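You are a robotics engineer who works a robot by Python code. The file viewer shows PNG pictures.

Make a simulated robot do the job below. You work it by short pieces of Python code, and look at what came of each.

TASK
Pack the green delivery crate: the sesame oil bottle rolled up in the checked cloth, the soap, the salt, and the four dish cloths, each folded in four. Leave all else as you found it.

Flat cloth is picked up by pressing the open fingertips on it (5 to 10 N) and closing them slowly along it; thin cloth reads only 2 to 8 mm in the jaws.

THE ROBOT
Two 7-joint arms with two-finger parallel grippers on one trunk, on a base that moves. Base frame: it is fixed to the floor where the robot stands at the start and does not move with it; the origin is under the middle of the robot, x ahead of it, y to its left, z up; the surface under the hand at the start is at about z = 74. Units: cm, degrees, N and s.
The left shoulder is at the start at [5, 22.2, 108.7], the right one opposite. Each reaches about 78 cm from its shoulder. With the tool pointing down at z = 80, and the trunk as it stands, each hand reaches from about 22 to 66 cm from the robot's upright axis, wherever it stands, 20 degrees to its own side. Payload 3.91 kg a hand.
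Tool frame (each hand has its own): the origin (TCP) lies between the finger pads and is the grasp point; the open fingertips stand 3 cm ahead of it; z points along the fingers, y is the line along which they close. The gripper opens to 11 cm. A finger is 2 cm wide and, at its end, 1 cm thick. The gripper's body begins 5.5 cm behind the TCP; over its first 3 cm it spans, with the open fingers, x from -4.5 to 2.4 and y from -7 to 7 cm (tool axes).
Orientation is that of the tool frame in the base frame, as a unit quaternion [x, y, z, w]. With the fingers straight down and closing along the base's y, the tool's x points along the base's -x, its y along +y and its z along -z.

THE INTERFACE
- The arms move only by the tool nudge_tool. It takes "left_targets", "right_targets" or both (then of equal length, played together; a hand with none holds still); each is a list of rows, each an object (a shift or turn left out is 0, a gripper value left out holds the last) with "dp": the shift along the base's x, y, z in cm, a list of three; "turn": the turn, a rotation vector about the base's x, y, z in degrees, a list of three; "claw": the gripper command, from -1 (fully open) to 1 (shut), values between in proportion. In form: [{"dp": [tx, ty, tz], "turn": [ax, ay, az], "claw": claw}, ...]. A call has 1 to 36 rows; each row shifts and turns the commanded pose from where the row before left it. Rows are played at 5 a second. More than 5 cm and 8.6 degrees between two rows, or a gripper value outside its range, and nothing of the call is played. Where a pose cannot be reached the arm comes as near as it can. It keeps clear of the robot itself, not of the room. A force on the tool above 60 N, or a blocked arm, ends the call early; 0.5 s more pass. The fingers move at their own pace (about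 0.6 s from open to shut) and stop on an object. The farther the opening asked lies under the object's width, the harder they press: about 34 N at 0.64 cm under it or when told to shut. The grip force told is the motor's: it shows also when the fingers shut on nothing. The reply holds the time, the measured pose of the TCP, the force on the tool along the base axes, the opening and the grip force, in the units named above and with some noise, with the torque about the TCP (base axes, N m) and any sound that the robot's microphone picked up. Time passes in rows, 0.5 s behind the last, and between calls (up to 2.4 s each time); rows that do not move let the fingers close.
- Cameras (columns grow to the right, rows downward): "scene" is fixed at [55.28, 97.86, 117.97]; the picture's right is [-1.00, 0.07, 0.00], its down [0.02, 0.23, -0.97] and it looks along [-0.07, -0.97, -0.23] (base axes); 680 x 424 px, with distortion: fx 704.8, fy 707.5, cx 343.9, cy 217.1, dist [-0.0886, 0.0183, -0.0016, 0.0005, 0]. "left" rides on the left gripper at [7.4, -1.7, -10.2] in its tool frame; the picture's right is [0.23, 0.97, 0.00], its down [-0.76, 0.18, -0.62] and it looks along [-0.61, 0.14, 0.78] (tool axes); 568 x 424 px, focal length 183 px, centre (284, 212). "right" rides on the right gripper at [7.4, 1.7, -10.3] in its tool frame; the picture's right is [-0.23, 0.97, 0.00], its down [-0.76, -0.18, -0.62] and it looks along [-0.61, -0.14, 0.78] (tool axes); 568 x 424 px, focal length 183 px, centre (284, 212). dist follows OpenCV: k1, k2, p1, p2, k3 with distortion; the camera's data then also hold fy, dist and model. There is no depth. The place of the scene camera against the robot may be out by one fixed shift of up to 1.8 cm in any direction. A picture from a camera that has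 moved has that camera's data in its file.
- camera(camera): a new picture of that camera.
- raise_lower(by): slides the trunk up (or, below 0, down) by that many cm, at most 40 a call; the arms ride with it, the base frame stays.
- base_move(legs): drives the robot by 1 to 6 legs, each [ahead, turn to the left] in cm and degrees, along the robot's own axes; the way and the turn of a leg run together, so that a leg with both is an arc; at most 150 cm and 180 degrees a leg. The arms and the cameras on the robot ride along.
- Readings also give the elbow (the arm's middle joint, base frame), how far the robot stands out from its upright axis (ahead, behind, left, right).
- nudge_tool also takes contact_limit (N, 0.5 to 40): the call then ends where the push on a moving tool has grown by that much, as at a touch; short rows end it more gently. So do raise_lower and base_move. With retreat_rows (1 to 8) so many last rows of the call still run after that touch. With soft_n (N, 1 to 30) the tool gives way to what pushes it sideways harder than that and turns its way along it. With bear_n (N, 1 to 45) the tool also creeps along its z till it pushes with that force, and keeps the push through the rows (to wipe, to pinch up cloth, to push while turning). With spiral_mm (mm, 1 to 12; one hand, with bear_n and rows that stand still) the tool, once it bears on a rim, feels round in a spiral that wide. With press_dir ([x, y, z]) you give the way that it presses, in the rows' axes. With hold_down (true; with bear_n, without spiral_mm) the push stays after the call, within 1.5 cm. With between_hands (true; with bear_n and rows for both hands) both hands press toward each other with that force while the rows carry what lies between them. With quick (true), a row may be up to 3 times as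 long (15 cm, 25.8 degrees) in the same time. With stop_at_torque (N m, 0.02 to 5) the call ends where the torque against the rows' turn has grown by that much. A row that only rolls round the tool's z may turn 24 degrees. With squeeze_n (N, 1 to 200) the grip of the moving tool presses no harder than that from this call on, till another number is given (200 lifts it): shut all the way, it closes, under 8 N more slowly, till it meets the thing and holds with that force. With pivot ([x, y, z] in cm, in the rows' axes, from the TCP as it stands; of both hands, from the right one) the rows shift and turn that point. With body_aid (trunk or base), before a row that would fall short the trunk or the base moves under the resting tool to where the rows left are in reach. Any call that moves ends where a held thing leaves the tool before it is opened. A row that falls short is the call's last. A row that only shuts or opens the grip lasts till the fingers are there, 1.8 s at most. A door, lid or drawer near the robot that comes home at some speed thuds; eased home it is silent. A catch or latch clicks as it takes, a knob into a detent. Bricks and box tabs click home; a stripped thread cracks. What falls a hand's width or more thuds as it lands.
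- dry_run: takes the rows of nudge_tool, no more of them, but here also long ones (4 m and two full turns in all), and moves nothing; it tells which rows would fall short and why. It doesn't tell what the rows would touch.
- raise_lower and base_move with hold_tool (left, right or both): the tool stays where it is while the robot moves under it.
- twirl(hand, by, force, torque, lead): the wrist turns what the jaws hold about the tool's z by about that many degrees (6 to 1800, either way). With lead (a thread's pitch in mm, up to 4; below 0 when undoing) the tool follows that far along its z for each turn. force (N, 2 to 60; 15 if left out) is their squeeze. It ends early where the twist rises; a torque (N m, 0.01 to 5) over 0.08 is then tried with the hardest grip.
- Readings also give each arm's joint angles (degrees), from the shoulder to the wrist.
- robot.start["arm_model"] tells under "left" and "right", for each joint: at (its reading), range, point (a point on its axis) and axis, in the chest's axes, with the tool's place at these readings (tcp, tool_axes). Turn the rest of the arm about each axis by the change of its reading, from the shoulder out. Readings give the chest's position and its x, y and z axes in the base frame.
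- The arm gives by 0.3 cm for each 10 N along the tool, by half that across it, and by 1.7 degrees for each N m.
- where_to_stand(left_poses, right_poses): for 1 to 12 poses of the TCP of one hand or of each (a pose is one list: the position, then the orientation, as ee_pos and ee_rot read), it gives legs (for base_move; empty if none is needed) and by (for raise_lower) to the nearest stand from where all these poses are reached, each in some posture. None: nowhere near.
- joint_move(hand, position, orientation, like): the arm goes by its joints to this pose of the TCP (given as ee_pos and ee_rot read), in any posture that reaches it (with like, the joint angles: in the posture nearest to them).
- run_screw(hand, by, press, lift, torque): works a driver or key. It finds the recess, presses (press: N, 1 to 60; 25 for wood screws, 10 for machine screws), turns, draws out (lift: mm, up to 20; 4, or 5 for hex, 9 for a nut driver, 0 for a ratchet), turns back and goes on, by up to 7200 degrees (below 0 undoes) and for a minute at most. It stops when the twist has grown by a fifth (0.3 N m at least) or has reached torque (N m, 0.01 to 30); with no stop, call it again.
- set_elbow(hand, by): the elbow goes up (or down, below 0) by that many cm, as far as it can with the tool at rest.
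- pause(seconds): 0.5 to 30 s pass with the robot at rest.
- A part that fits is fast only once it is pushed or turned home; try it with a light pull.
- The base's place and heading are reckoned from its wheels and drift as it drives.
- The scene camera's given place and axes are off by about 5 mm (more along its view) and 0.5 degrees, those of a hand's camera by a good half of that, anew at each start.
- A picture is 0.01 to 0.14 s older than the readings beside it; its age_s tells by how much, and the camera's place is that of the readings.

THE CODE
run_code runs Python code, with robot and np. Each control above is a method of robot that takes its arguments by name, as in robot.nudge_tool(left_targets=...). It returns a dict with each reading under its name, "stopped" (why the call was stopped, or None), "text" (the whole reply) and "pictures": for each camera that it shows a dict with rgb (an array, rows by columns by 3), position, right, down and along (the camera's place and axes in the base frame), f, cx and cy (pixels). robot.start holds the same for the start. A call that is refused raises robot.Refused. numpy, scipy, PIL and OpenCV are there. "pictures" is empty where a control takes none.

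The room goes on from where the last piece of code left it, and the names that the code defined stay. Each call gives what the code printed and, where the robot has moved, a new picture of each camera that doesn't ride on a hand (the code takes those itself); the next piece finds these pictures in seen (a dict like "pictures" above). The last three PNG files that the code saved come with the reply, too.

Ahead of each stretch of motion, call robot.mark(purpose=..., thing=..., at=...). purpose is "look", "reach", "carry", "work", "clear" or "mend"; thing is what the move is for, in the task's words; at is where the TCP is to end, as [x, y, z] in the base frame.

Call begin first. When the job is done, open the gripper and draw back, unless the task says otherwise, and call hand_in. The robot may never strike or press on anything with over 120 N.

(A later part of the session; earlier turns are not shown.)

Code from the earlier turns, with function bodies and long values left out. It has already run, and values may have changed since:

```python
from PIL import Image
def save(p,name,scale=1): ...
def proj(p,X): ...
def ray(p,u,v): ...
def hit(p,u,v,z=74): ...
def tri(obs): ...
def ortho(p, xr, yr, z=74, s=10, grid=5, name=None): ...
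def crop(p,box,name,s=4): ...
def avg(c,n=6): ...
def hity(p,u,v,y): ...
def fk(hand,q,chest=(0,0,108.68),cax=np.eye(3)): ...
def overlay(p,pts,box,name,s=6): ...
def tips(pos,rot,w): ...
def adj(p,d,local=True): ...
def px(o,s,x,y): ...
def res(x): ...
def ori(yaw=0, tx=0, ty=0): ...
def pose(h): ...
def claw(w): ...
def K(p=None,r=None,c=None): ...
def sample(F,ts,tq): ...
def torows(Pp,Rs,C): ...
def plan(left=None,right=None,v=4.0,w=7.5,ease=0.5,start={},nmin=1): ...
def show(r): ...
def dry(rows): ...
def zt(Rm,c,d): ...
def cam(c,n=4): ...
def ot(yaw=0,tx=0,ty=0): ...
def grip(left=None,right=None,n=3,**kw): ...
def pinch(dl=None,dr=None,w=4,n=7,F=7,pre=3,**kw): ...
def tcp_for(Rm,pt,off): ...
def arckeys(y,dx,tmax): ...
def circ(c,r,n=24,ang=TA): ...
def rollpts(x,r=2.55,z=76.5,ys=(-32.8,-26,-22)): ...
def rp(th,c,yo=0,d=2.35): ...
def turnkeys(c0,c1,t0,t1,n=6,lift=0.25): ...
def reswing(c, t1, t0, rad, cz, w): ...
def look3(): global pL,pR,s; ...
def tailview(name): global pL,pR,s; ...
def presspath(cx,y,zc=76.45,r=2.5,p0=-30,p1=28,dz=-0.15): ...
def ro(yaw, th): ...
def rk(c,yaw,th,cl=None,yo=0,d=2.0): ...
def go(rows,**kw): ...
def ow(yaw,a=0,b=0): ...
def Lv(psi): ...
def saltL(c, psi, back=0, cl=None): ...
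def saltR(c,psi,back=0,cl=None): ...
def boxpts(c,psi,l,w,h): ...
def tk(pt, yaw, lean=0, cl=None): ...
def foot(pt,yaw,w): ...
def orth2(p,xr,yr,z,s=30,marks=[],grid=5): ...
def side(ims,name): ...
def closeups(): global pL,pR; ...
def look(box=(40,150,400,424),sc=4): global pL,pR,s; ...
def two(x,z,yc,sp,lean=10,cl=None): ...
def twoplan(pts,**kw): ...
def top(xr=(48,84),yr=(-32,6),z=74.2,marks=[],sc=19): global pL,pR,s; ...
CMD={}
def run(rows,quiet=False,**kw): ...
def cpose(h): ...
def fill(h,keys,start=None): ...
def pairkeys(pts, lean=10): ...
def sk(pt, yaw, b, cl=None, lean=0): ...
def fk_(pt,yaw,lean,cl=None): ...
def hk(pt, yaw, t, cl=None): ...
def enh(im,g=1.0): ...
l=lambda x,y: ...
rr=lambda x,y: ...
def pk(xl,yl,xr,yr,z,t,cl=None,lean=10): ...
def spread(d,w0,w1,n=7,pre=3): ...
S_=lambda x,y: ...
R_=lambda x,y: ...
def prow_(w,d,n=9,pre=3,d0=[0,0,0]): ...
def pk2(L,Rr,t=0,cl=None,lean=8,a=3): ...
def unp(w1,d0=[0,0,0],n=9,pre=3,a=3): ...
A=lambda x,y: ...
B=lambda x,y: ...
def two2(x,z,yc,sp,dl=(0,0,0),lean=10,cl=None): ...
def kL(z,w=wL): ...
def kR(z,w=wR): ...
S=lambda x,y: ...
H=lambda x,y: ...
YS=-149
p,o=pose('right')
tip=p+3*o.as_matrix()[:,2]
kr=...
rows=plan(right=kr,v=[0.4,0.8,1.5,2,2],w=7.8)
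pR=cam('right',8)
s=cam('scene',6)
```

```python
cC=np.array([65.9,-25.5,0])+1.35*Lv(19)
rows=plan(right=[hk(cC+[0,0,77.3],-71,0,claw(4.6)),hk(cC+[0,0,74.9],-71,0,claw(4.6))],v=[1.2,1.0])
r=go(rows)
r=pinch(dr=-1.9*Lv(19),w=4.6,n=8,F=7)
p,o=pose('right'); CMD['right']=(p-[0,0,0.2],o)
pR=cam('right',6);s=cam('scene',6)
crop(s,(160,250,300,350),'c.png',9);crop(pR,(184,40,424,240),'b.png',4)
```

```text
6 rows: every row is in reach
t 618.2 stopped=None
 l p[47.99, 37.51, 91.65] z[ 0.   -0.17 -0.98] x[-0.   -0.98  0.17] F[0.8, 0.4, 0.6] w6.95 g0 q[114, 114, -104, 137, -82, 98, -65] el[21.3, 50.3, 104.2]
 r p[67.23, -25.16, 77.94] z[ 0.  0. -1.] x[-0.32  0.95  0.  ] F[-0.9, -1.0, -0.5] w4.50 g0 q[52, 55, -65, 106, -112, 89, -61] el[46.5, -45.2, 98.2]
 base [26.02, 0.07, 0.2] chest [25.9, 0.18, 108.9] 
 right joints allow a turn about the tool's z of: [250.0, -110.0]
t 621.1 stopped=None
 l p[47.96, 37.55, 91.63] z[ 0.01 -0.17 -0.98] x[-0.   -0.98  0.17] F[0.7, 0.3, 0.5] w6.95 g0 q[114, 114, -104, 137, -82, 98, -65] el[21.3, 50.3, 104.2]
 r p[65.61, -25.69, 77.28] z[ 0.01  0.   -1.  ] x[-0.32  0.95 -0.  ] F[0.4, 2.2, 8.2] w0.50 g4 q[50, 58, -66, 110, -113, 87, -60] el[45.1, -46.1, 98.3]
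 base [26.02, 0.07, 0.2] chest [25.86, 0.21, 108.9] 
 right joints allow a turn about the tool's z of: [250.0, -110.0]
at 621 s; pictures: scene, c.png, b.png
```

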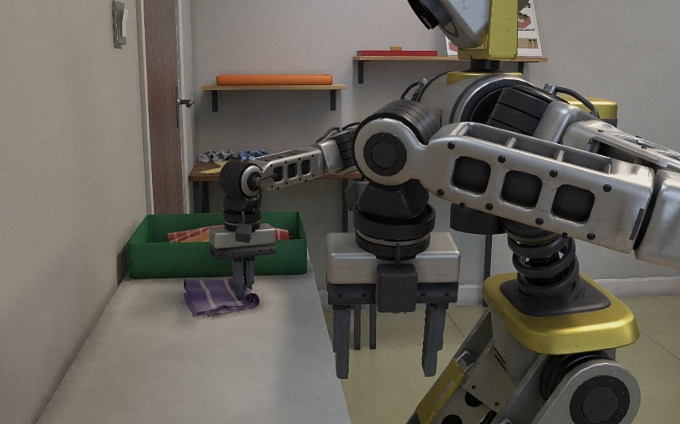

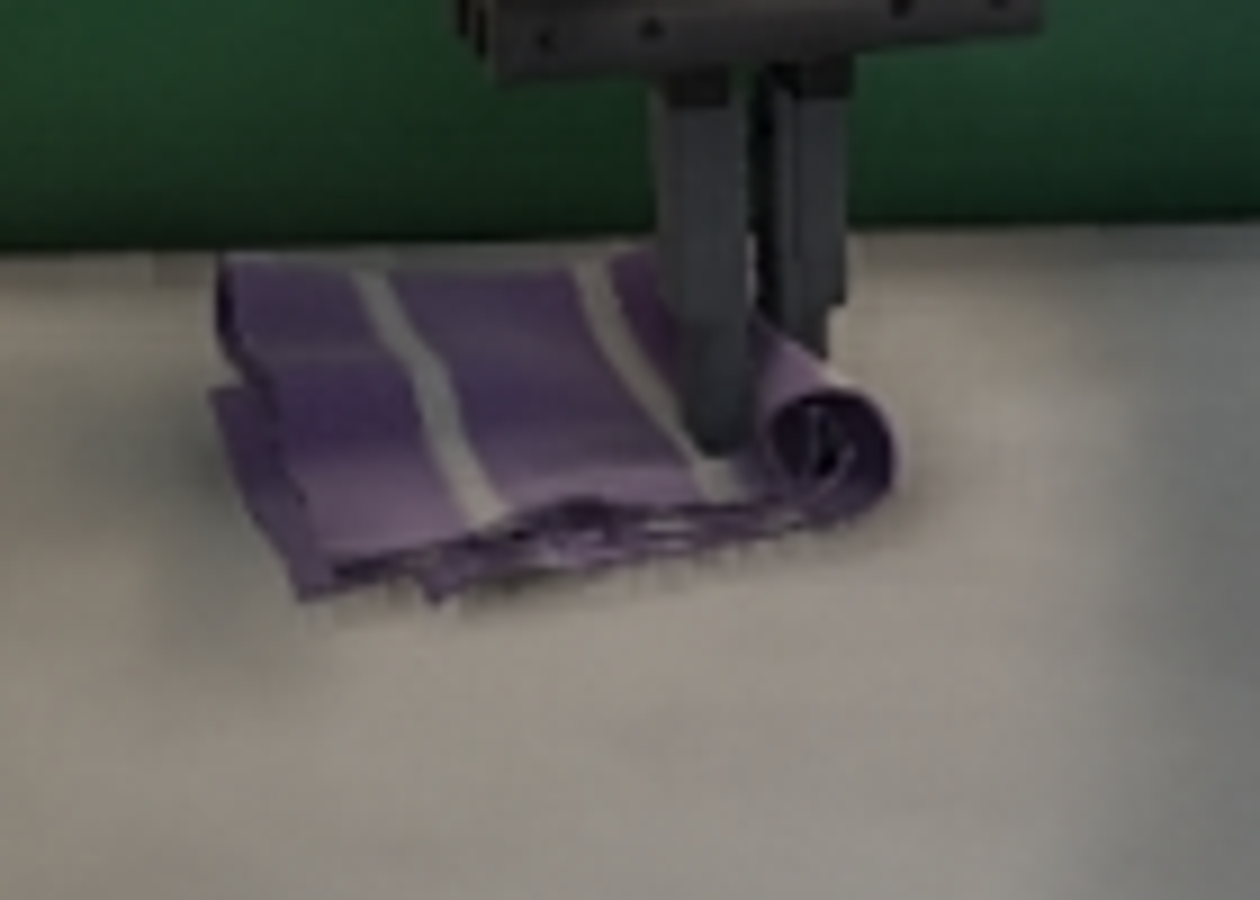

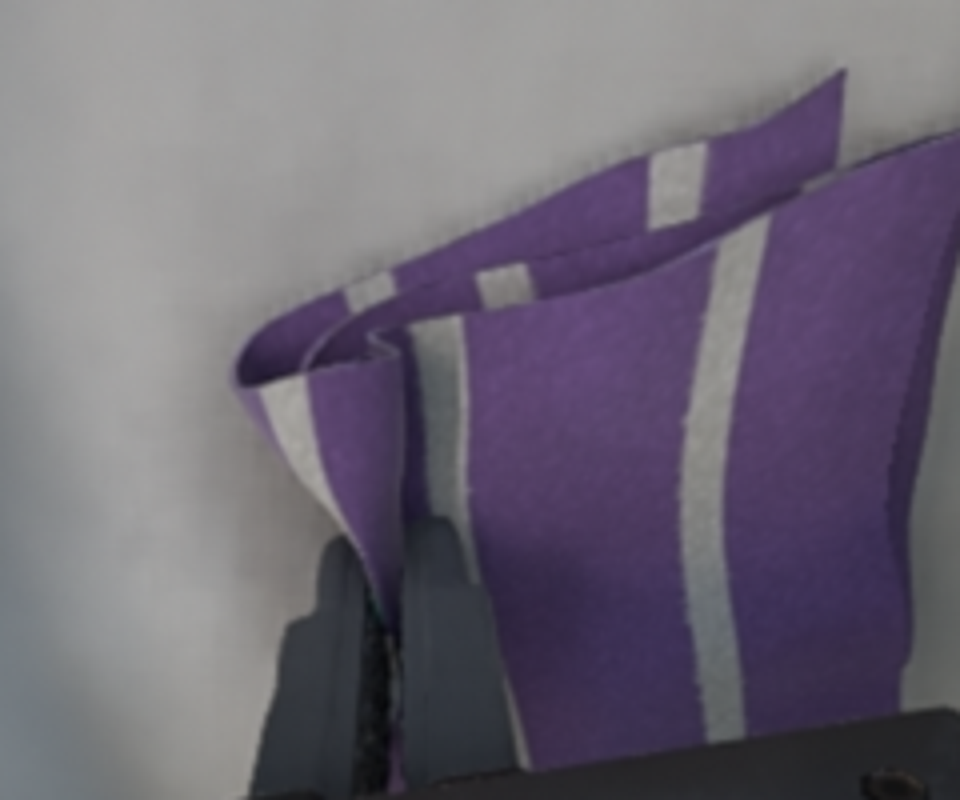

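```python
cm=dict(CMD)
r=run({'right':[{'claw':1},{'claw':1}]},squeeze_n=30)
CMD.update(cm)
print(r['right_finger_force'],r['right_grip_width'])
```

```text
t 621.7 stopped=None
 l p[47.96, 37.55, 91.63] z[ 0.01 -0.17 -0.98] x[-0.   -0.98  0.17] F[0.8, 0.1, 0.6] w6.95 g0 q[114, 114, -104, 137, -82, 98, -65] el[21.3, 50.3, 104.2]
 r p[65.57, -25.71, 77.28] z[ 0.01 -0.   -1.  ] x[-0.32  0.95 -0.01] F[-0.4, 0.9, 7.6] w0.36 g31 q[50, 58, -66, 110, -113, 87, -60] el[45.1, -46.1, 98.3]
 base [26.02, 0.07, 0.2] chest [25.86, 0.21, 108.9] 
 right joints allow a turn about the tool's z of: [250.0, -110.0]
31.4 0.36
at 622 s; pictures: scene
```

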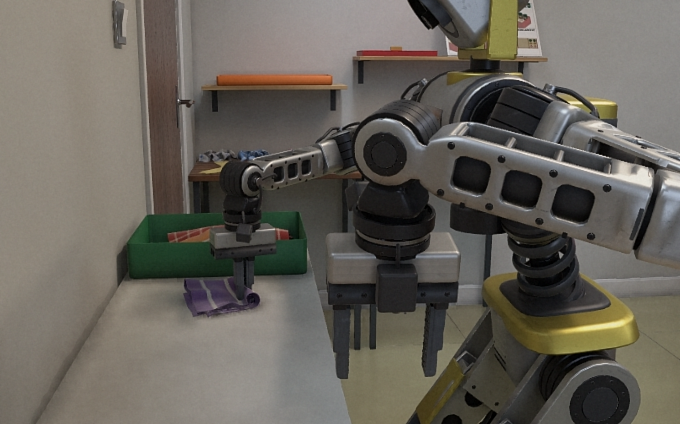

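```python
robot.mark(purpose="carry",thing="folded purple dish cloth into the green crate",at=[60,-48.5,82.5])
kr=[hk([66.8,-25.5,79],-72,6,1),hk([69.5,-26,86.5],-77,13,1),hk([71,-33,93.5],-85,18,1),hk([71.5,-42,94],-88,20,1)]
rows=plan(right=kr,v=[1.4,2,2.4,2.2])
r=go(rows)
pR=cam('right',8);s=cam('scene',8)
crop(s,(160,160,320,290),'c.png',7);crop(pR,(134,20,434,260),'b.png',4)
```

```text
17 rows: every row is in reach
t 625.5 stopped=None
 l p[47.99, 37.52, 91.64] z[ 0.   -0.17 -0.98] x[-0.   -0.98  0.17] F[0.4, 0.4, 0.7] w6.95 g0 q[114, 114, -104, 137, -82, 98, -65] el[21.3, 50.3, 104.2]
 r p[70.32, -42.11, 96.66] z[ 0.33  0.01 -0.94] x[-0.03  1.    0.  ] F[-1.9, -0.2, 0.8] w0.36 g32 q[61, 80, -47, 104, -98, 88, -70] el[37.7, -51.0, 106.9]
 base [26.02, 0.07, 0.2] chest [25.9, 0.17, 108.9] 
 right joints allow a turn about the tool's z of: [240.0, -100.0]
at 626 s; pictures: scene, c.png, b.png
```

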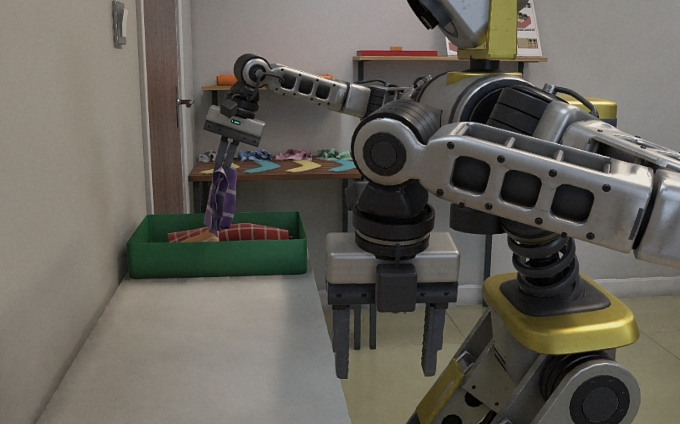

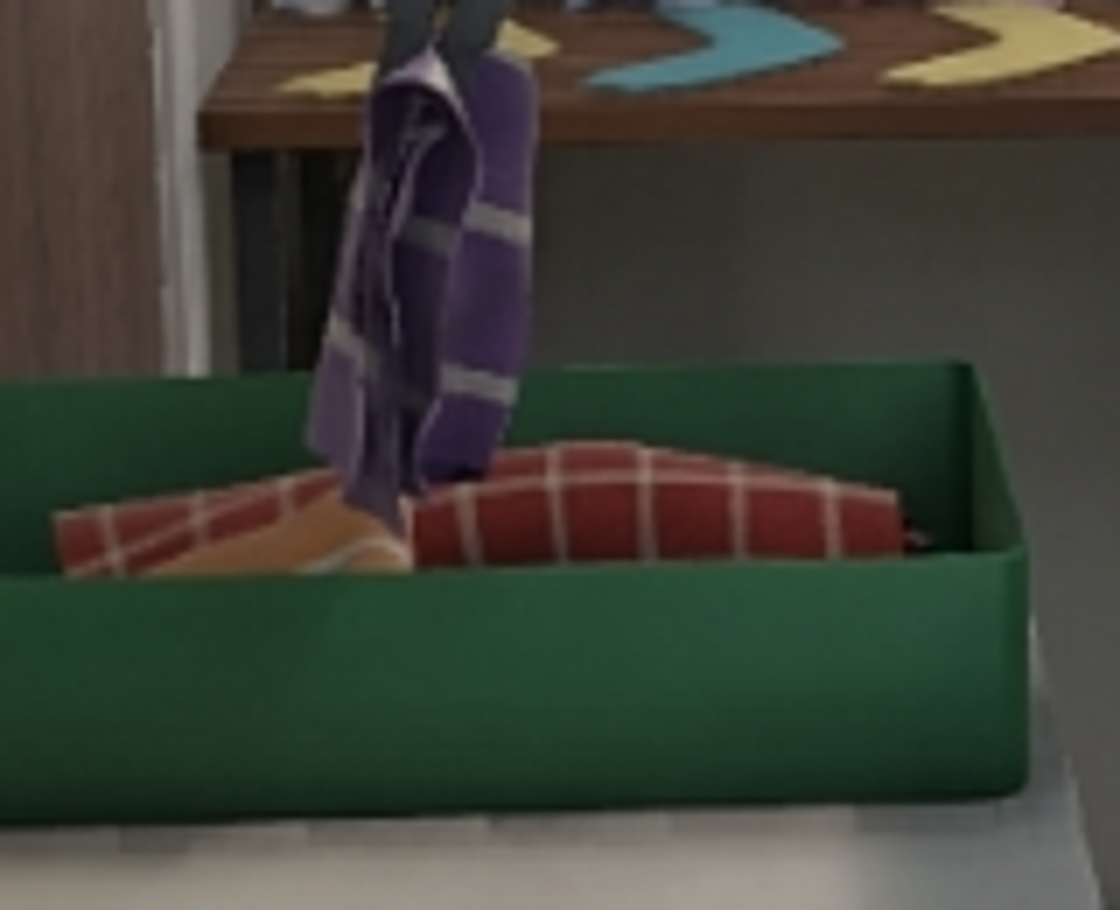

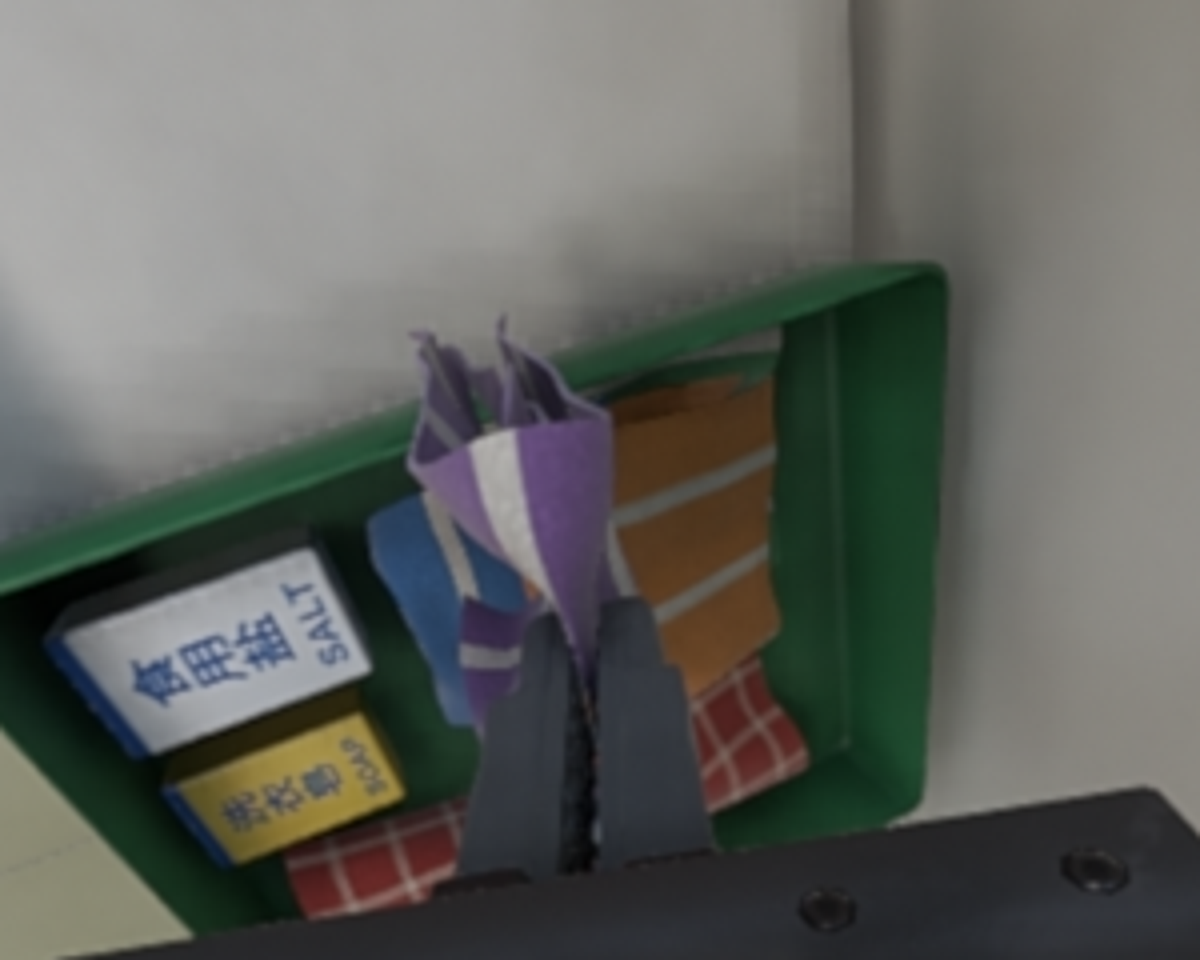

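```python
Y=-87.7
kr=[hk([70.3,-47.6,92],Y,22,1),hk([69,-48.3,88],Y,25,1),hk([67.3,-48.3,86],Y,28,1),hk([64,-48.3,83.2],Y,32,1),hk([61,-48.4,80.3],Y,36,1)]
rows=plan(right=kr,v=[2,1.8,1.3,1.5,1.4])
r=go(rows)
pR=cam('right',8);s=cam('scene',8)
crop(s,(170,170,330,290),'c.png',7);crop(pR,(134,20,434,260),'b.png',4)
```

```text
15 rows: every row is in reach
t 629.2 stopped=None
 l p[47.99, 37.53, 91.64] z[ 0.   -0.17 -0.98] x[-0.   -0.98  0.17] F[0.2, 0.1, -0.4] w6.95 g0 q[114, 114, -104, 137, -82, 98, -65] el[21.3, 50.3, 104.3]
 r p[59.16, -48.35, 82.76] z[ 0.59  0.02 -0.81] x[-0.04  1.   -0.  ] F[-2.0, 0.6, 1.1] w0.36 g31 q[46, 111, -82, 118, -106, 18, -71] el[25.0, -50.5, 115.5]
 base [26.02, 0.07, 0.2] chest [25.9, 0.18, 108.98] 
 right joints allow a turn about the tool's z of: [250.0, -170.0]
at 629 s; pictures: scene, c.png, b.png
```

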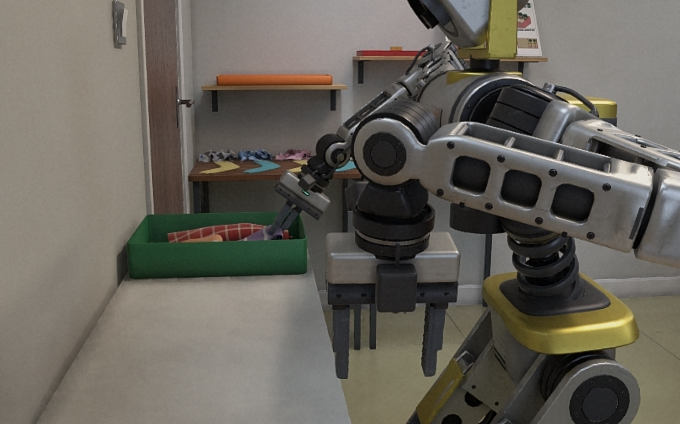

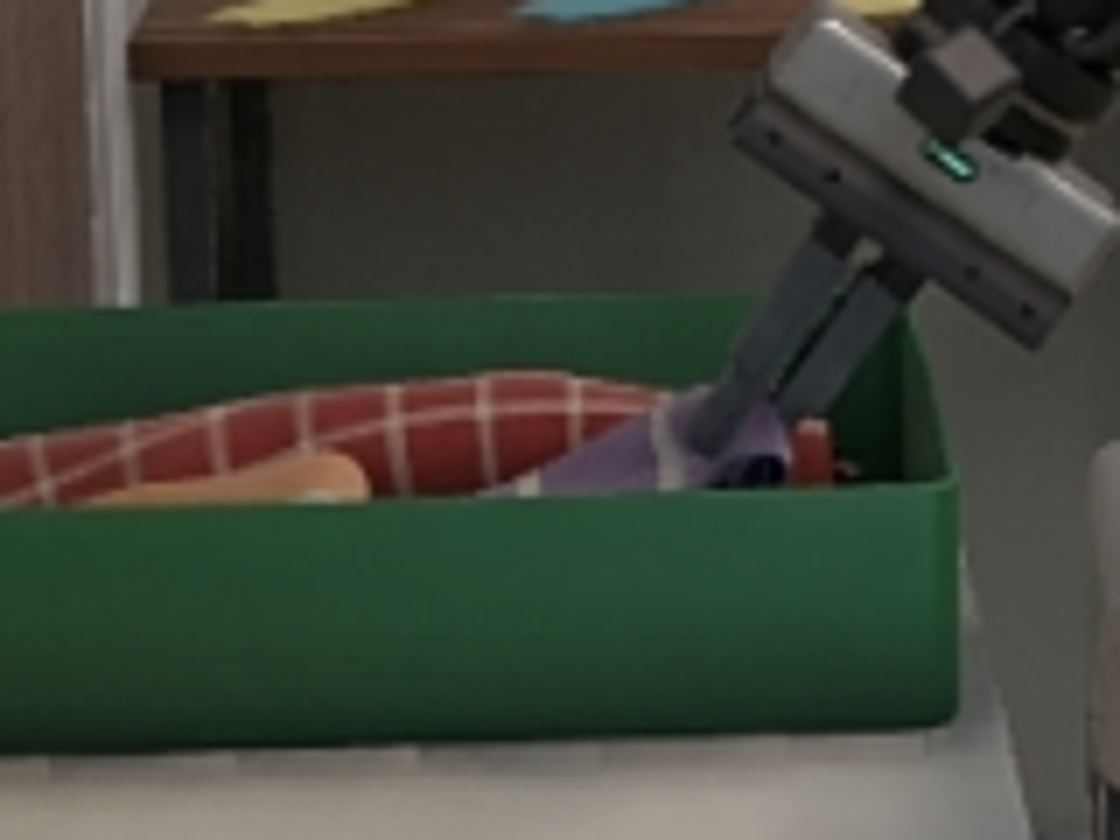

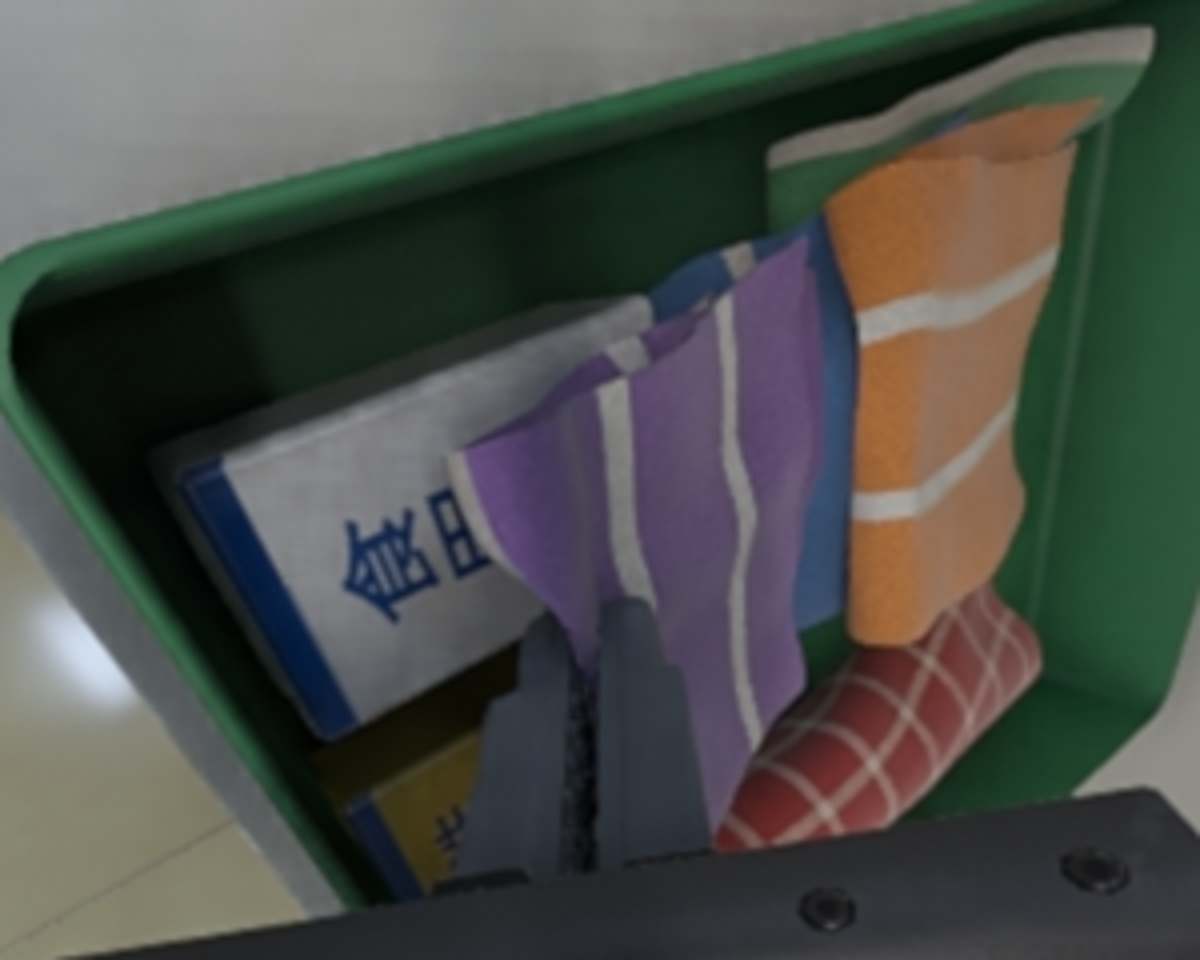

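```python
rows=plan(right=[hk([60.2,-47.8,79.8],Y,38,1)],v=0.6)
r=go(rows)
robot.mark(purpose="clear",thing="purple dish cloth",at=[65,-50,95])
kr=[hk([59.6,-47.8,80.0],Y,37,claw(1.9)),hk([58.4,-47.8,80.7],Y,34,claw(2.3)),hk([58.6,-48,85],Y,22,claw(3.5)),hk([66,-52,92],Y,0,claw(9))]
rows=plan(right=kr,v=[0.3,0.8,1.8,2.4],w=6)
r=go(rows,squeeze_n=200)
pR=cam('right',10);s=cam('scene',8)
crop(s,(120,190,320,290),'c.png',6);crop(pR,(84,0,484,240),'b.png',3);orth2(pR,(52,92),(-68,-37),78,28).save('a.png')
```

```text
3 rows: every row is in reach
t 630.1 stopped=None
 l p[47.98, 37.52, 91.64] z[ 0.   -0.17 -0.98] x[-0.   -0.98  0.17] F[0.0, -0.1, -0.4] w6.95 g0 q[114, 114, -104, 137, -82, 98, -65] el[21.3, 50.3, 104.3]
 r p[58.44, -47.95, 82.14] z[ 0.62  0.03 -0.78] x[-0.04  1.    0.  ] F[-1.4, -0.7, 0.1] w0.36 g32 q[48, 112, -87, 120, -115, 14, -65] el[24.3, -50.4, 115.2]
 base [26.02, 0.07, 0.2] chest [25.89, 0.17, 108.98] 
 right joints allow a turn about the tool's z of: [260.0, -160.0]
13 rows: every row is in reach
t 633.2 stopped=None
 l p[47.98, 37.52, 91.65] z[ 0.01 -0.17 -0.98] x[-0.   -0.98  0.17] F[0.5, -0.6, 0.2] w6.95 g0 q[114, 114, -104, 137, -82, 98, -65] el[21.3, 50.3, 104.3]
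 r p[65.94, -52.0, 94.96] z[-0.  0. -1.] x[-0.04  1.    0.  ] F[-0.5, -0.9, -0.3] w9.04 g0 q[49, 75, -28, 83, -103, 110, -91] el[38.8, -50.5, 104.7]
 base [26.02, 0.07, 0.2] chest [25.89, 0.17, 108.98] 
 right joints allow a turn about the tool's z of: [260.0, -80.0]
at 633 s; pictures: scene, c.png, b.png, a.png
```

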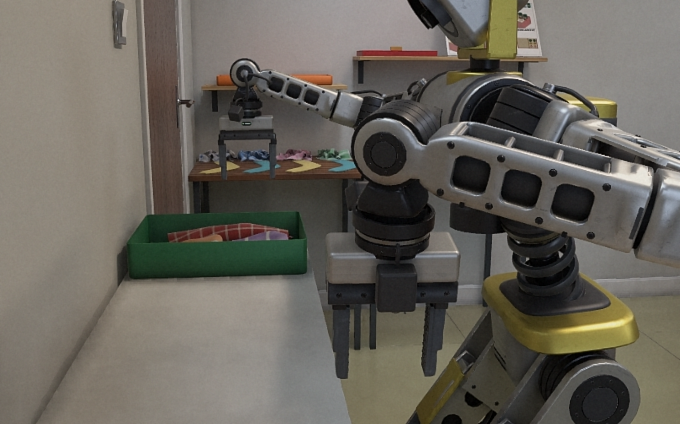

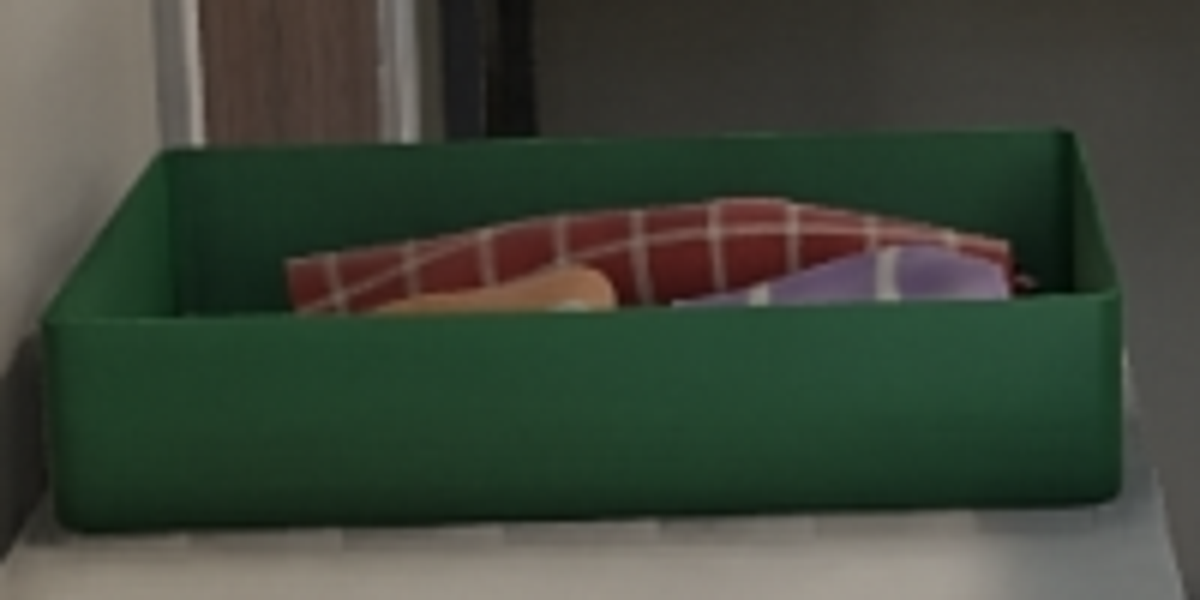

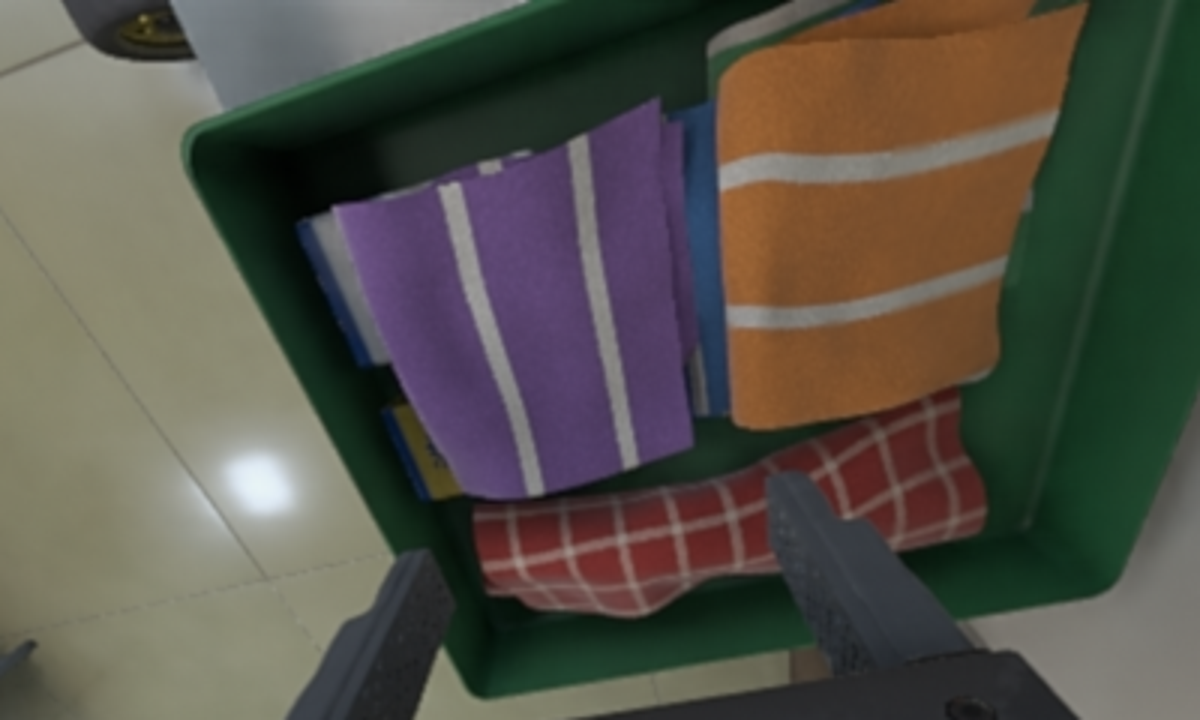

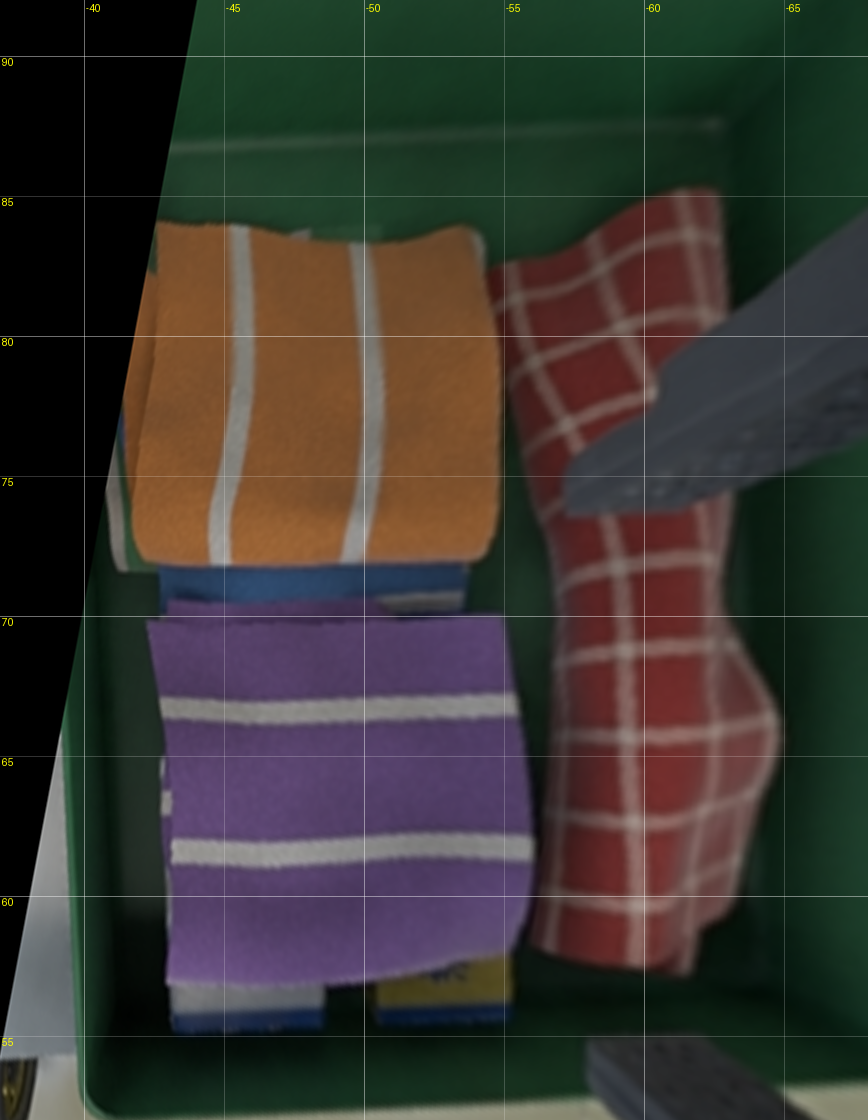

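```python
pTop=pR
robot.mark(purpose="clear",thing="green crate, hands clear",at=[66,-34,93])
rows=plan(right=[hk([66,-34,90],Y,0,-1)],v=2.5)
r=go(rows)
pR=cam('right',12);s=cam('scene',8)
u,v=proj(pR,[70,-43,78]);print(u,v)
im=crop(pR,(int(u)-130,int(v)-50,int(u)+120,int(v)+45),'x.png',6)
a=np.asarray(im).astype(float); a=np.clip((a/255)**0.7*290-15,0,255).astype(np.uint8); Image.fromarray(a).save('b.png')
crop(pR,(0,0,568,424),'a.png',2)
```

```text
9 rows: every row is in reach
t 635.3 stopped=None
 l p[47.98, 37.53, 91.63] z[ 0.   -0.17 -0.98] x[-0.   -0.98  0.17] F[1.6, -0.2, -0.1] w6.95 g0 q[114, 114, -104, 137, -82, 98, -65] el[21.3, 50.3, 104.1]
 r p[66.01, -33.97, 93.01] z[-0. -0. -1.] x[-0.04  1.   -0.  ] F[-3.3, -0.4, 0.0] w11.02 g0 q[60, 67, -47, 109, -96, 108, -55] el[42.9, -48.9, 103.6]
 base [26.02, 0.07, 0.2] chest [25.9, 0.18, 108.85] 
 right joints allow a turn about the tool's z of: [220.0, -110.0]
318.2502377408585 189.25937415144696
at 635 s; pictures: scene, x.png, b.png, a.png
```

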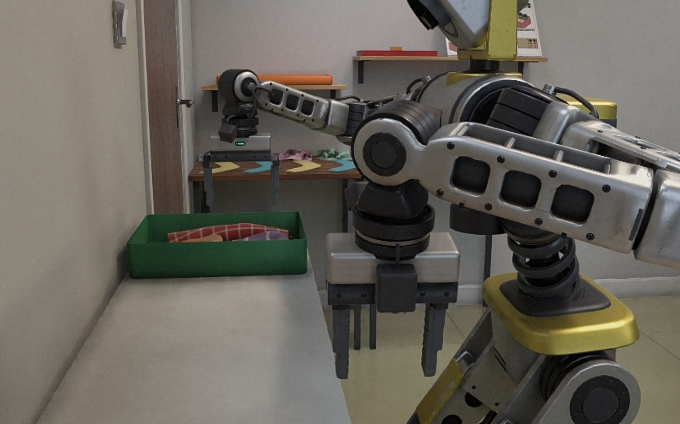

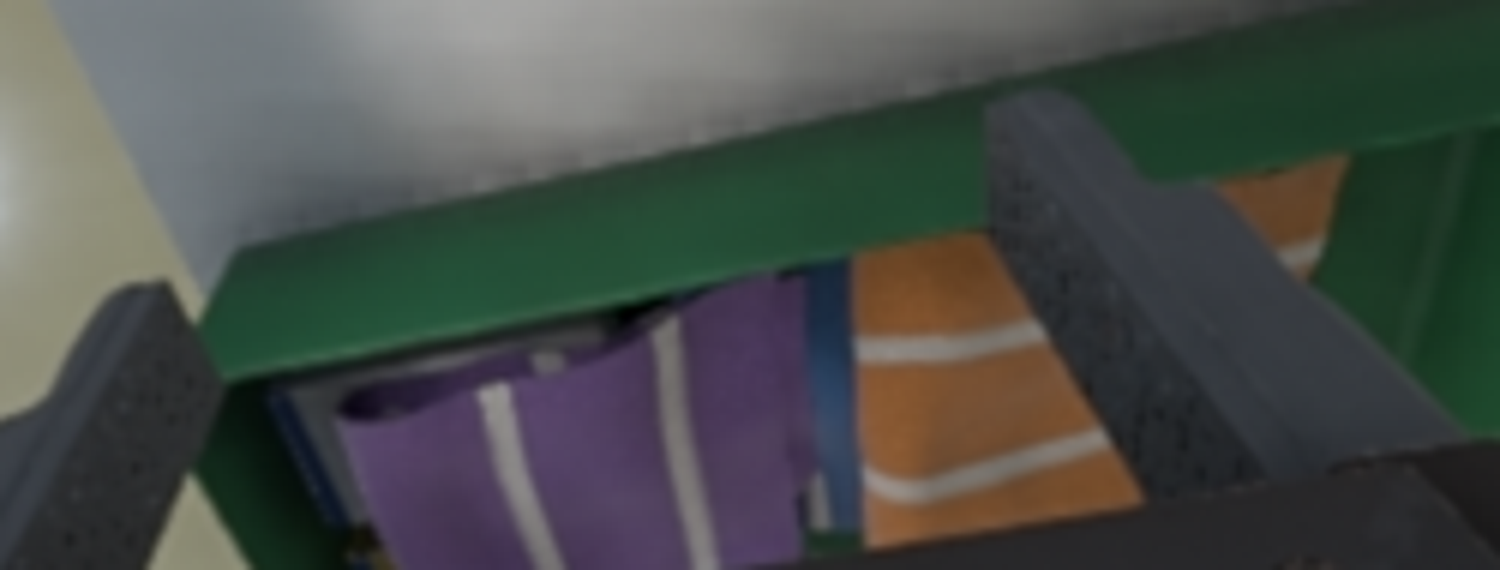

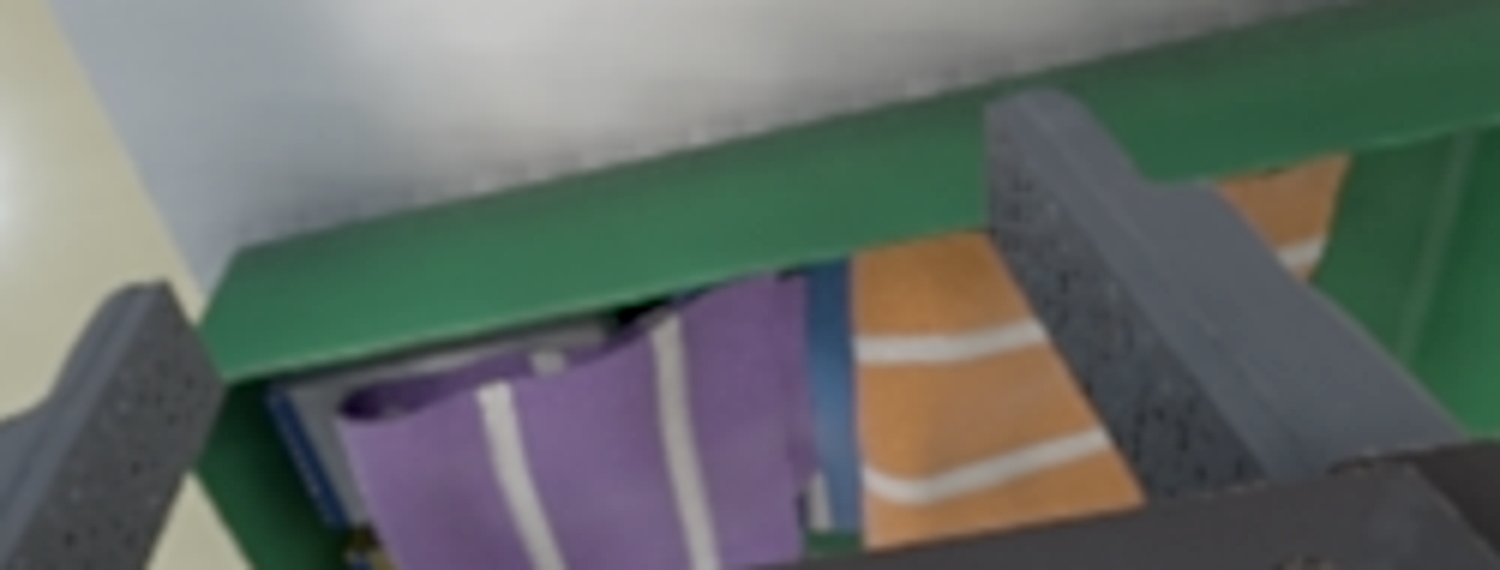

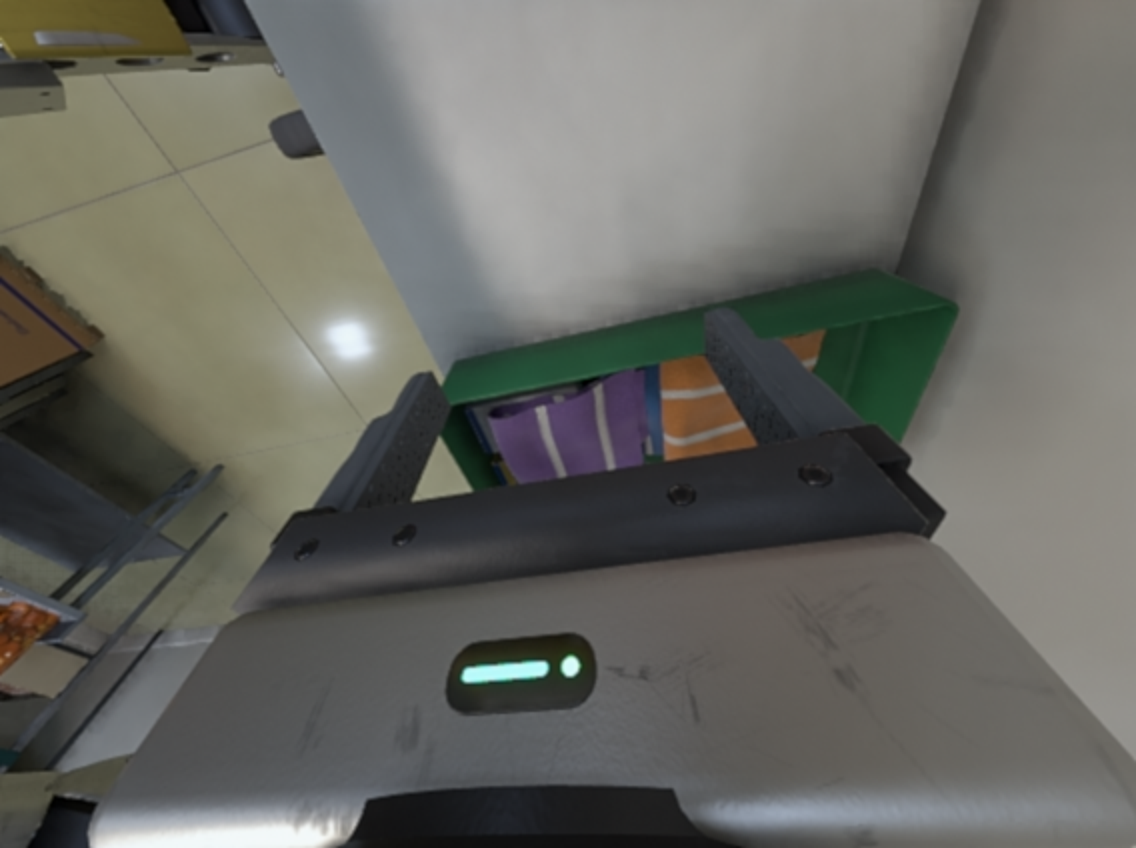

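Request:
hand_in()

```text
Handed in.
```

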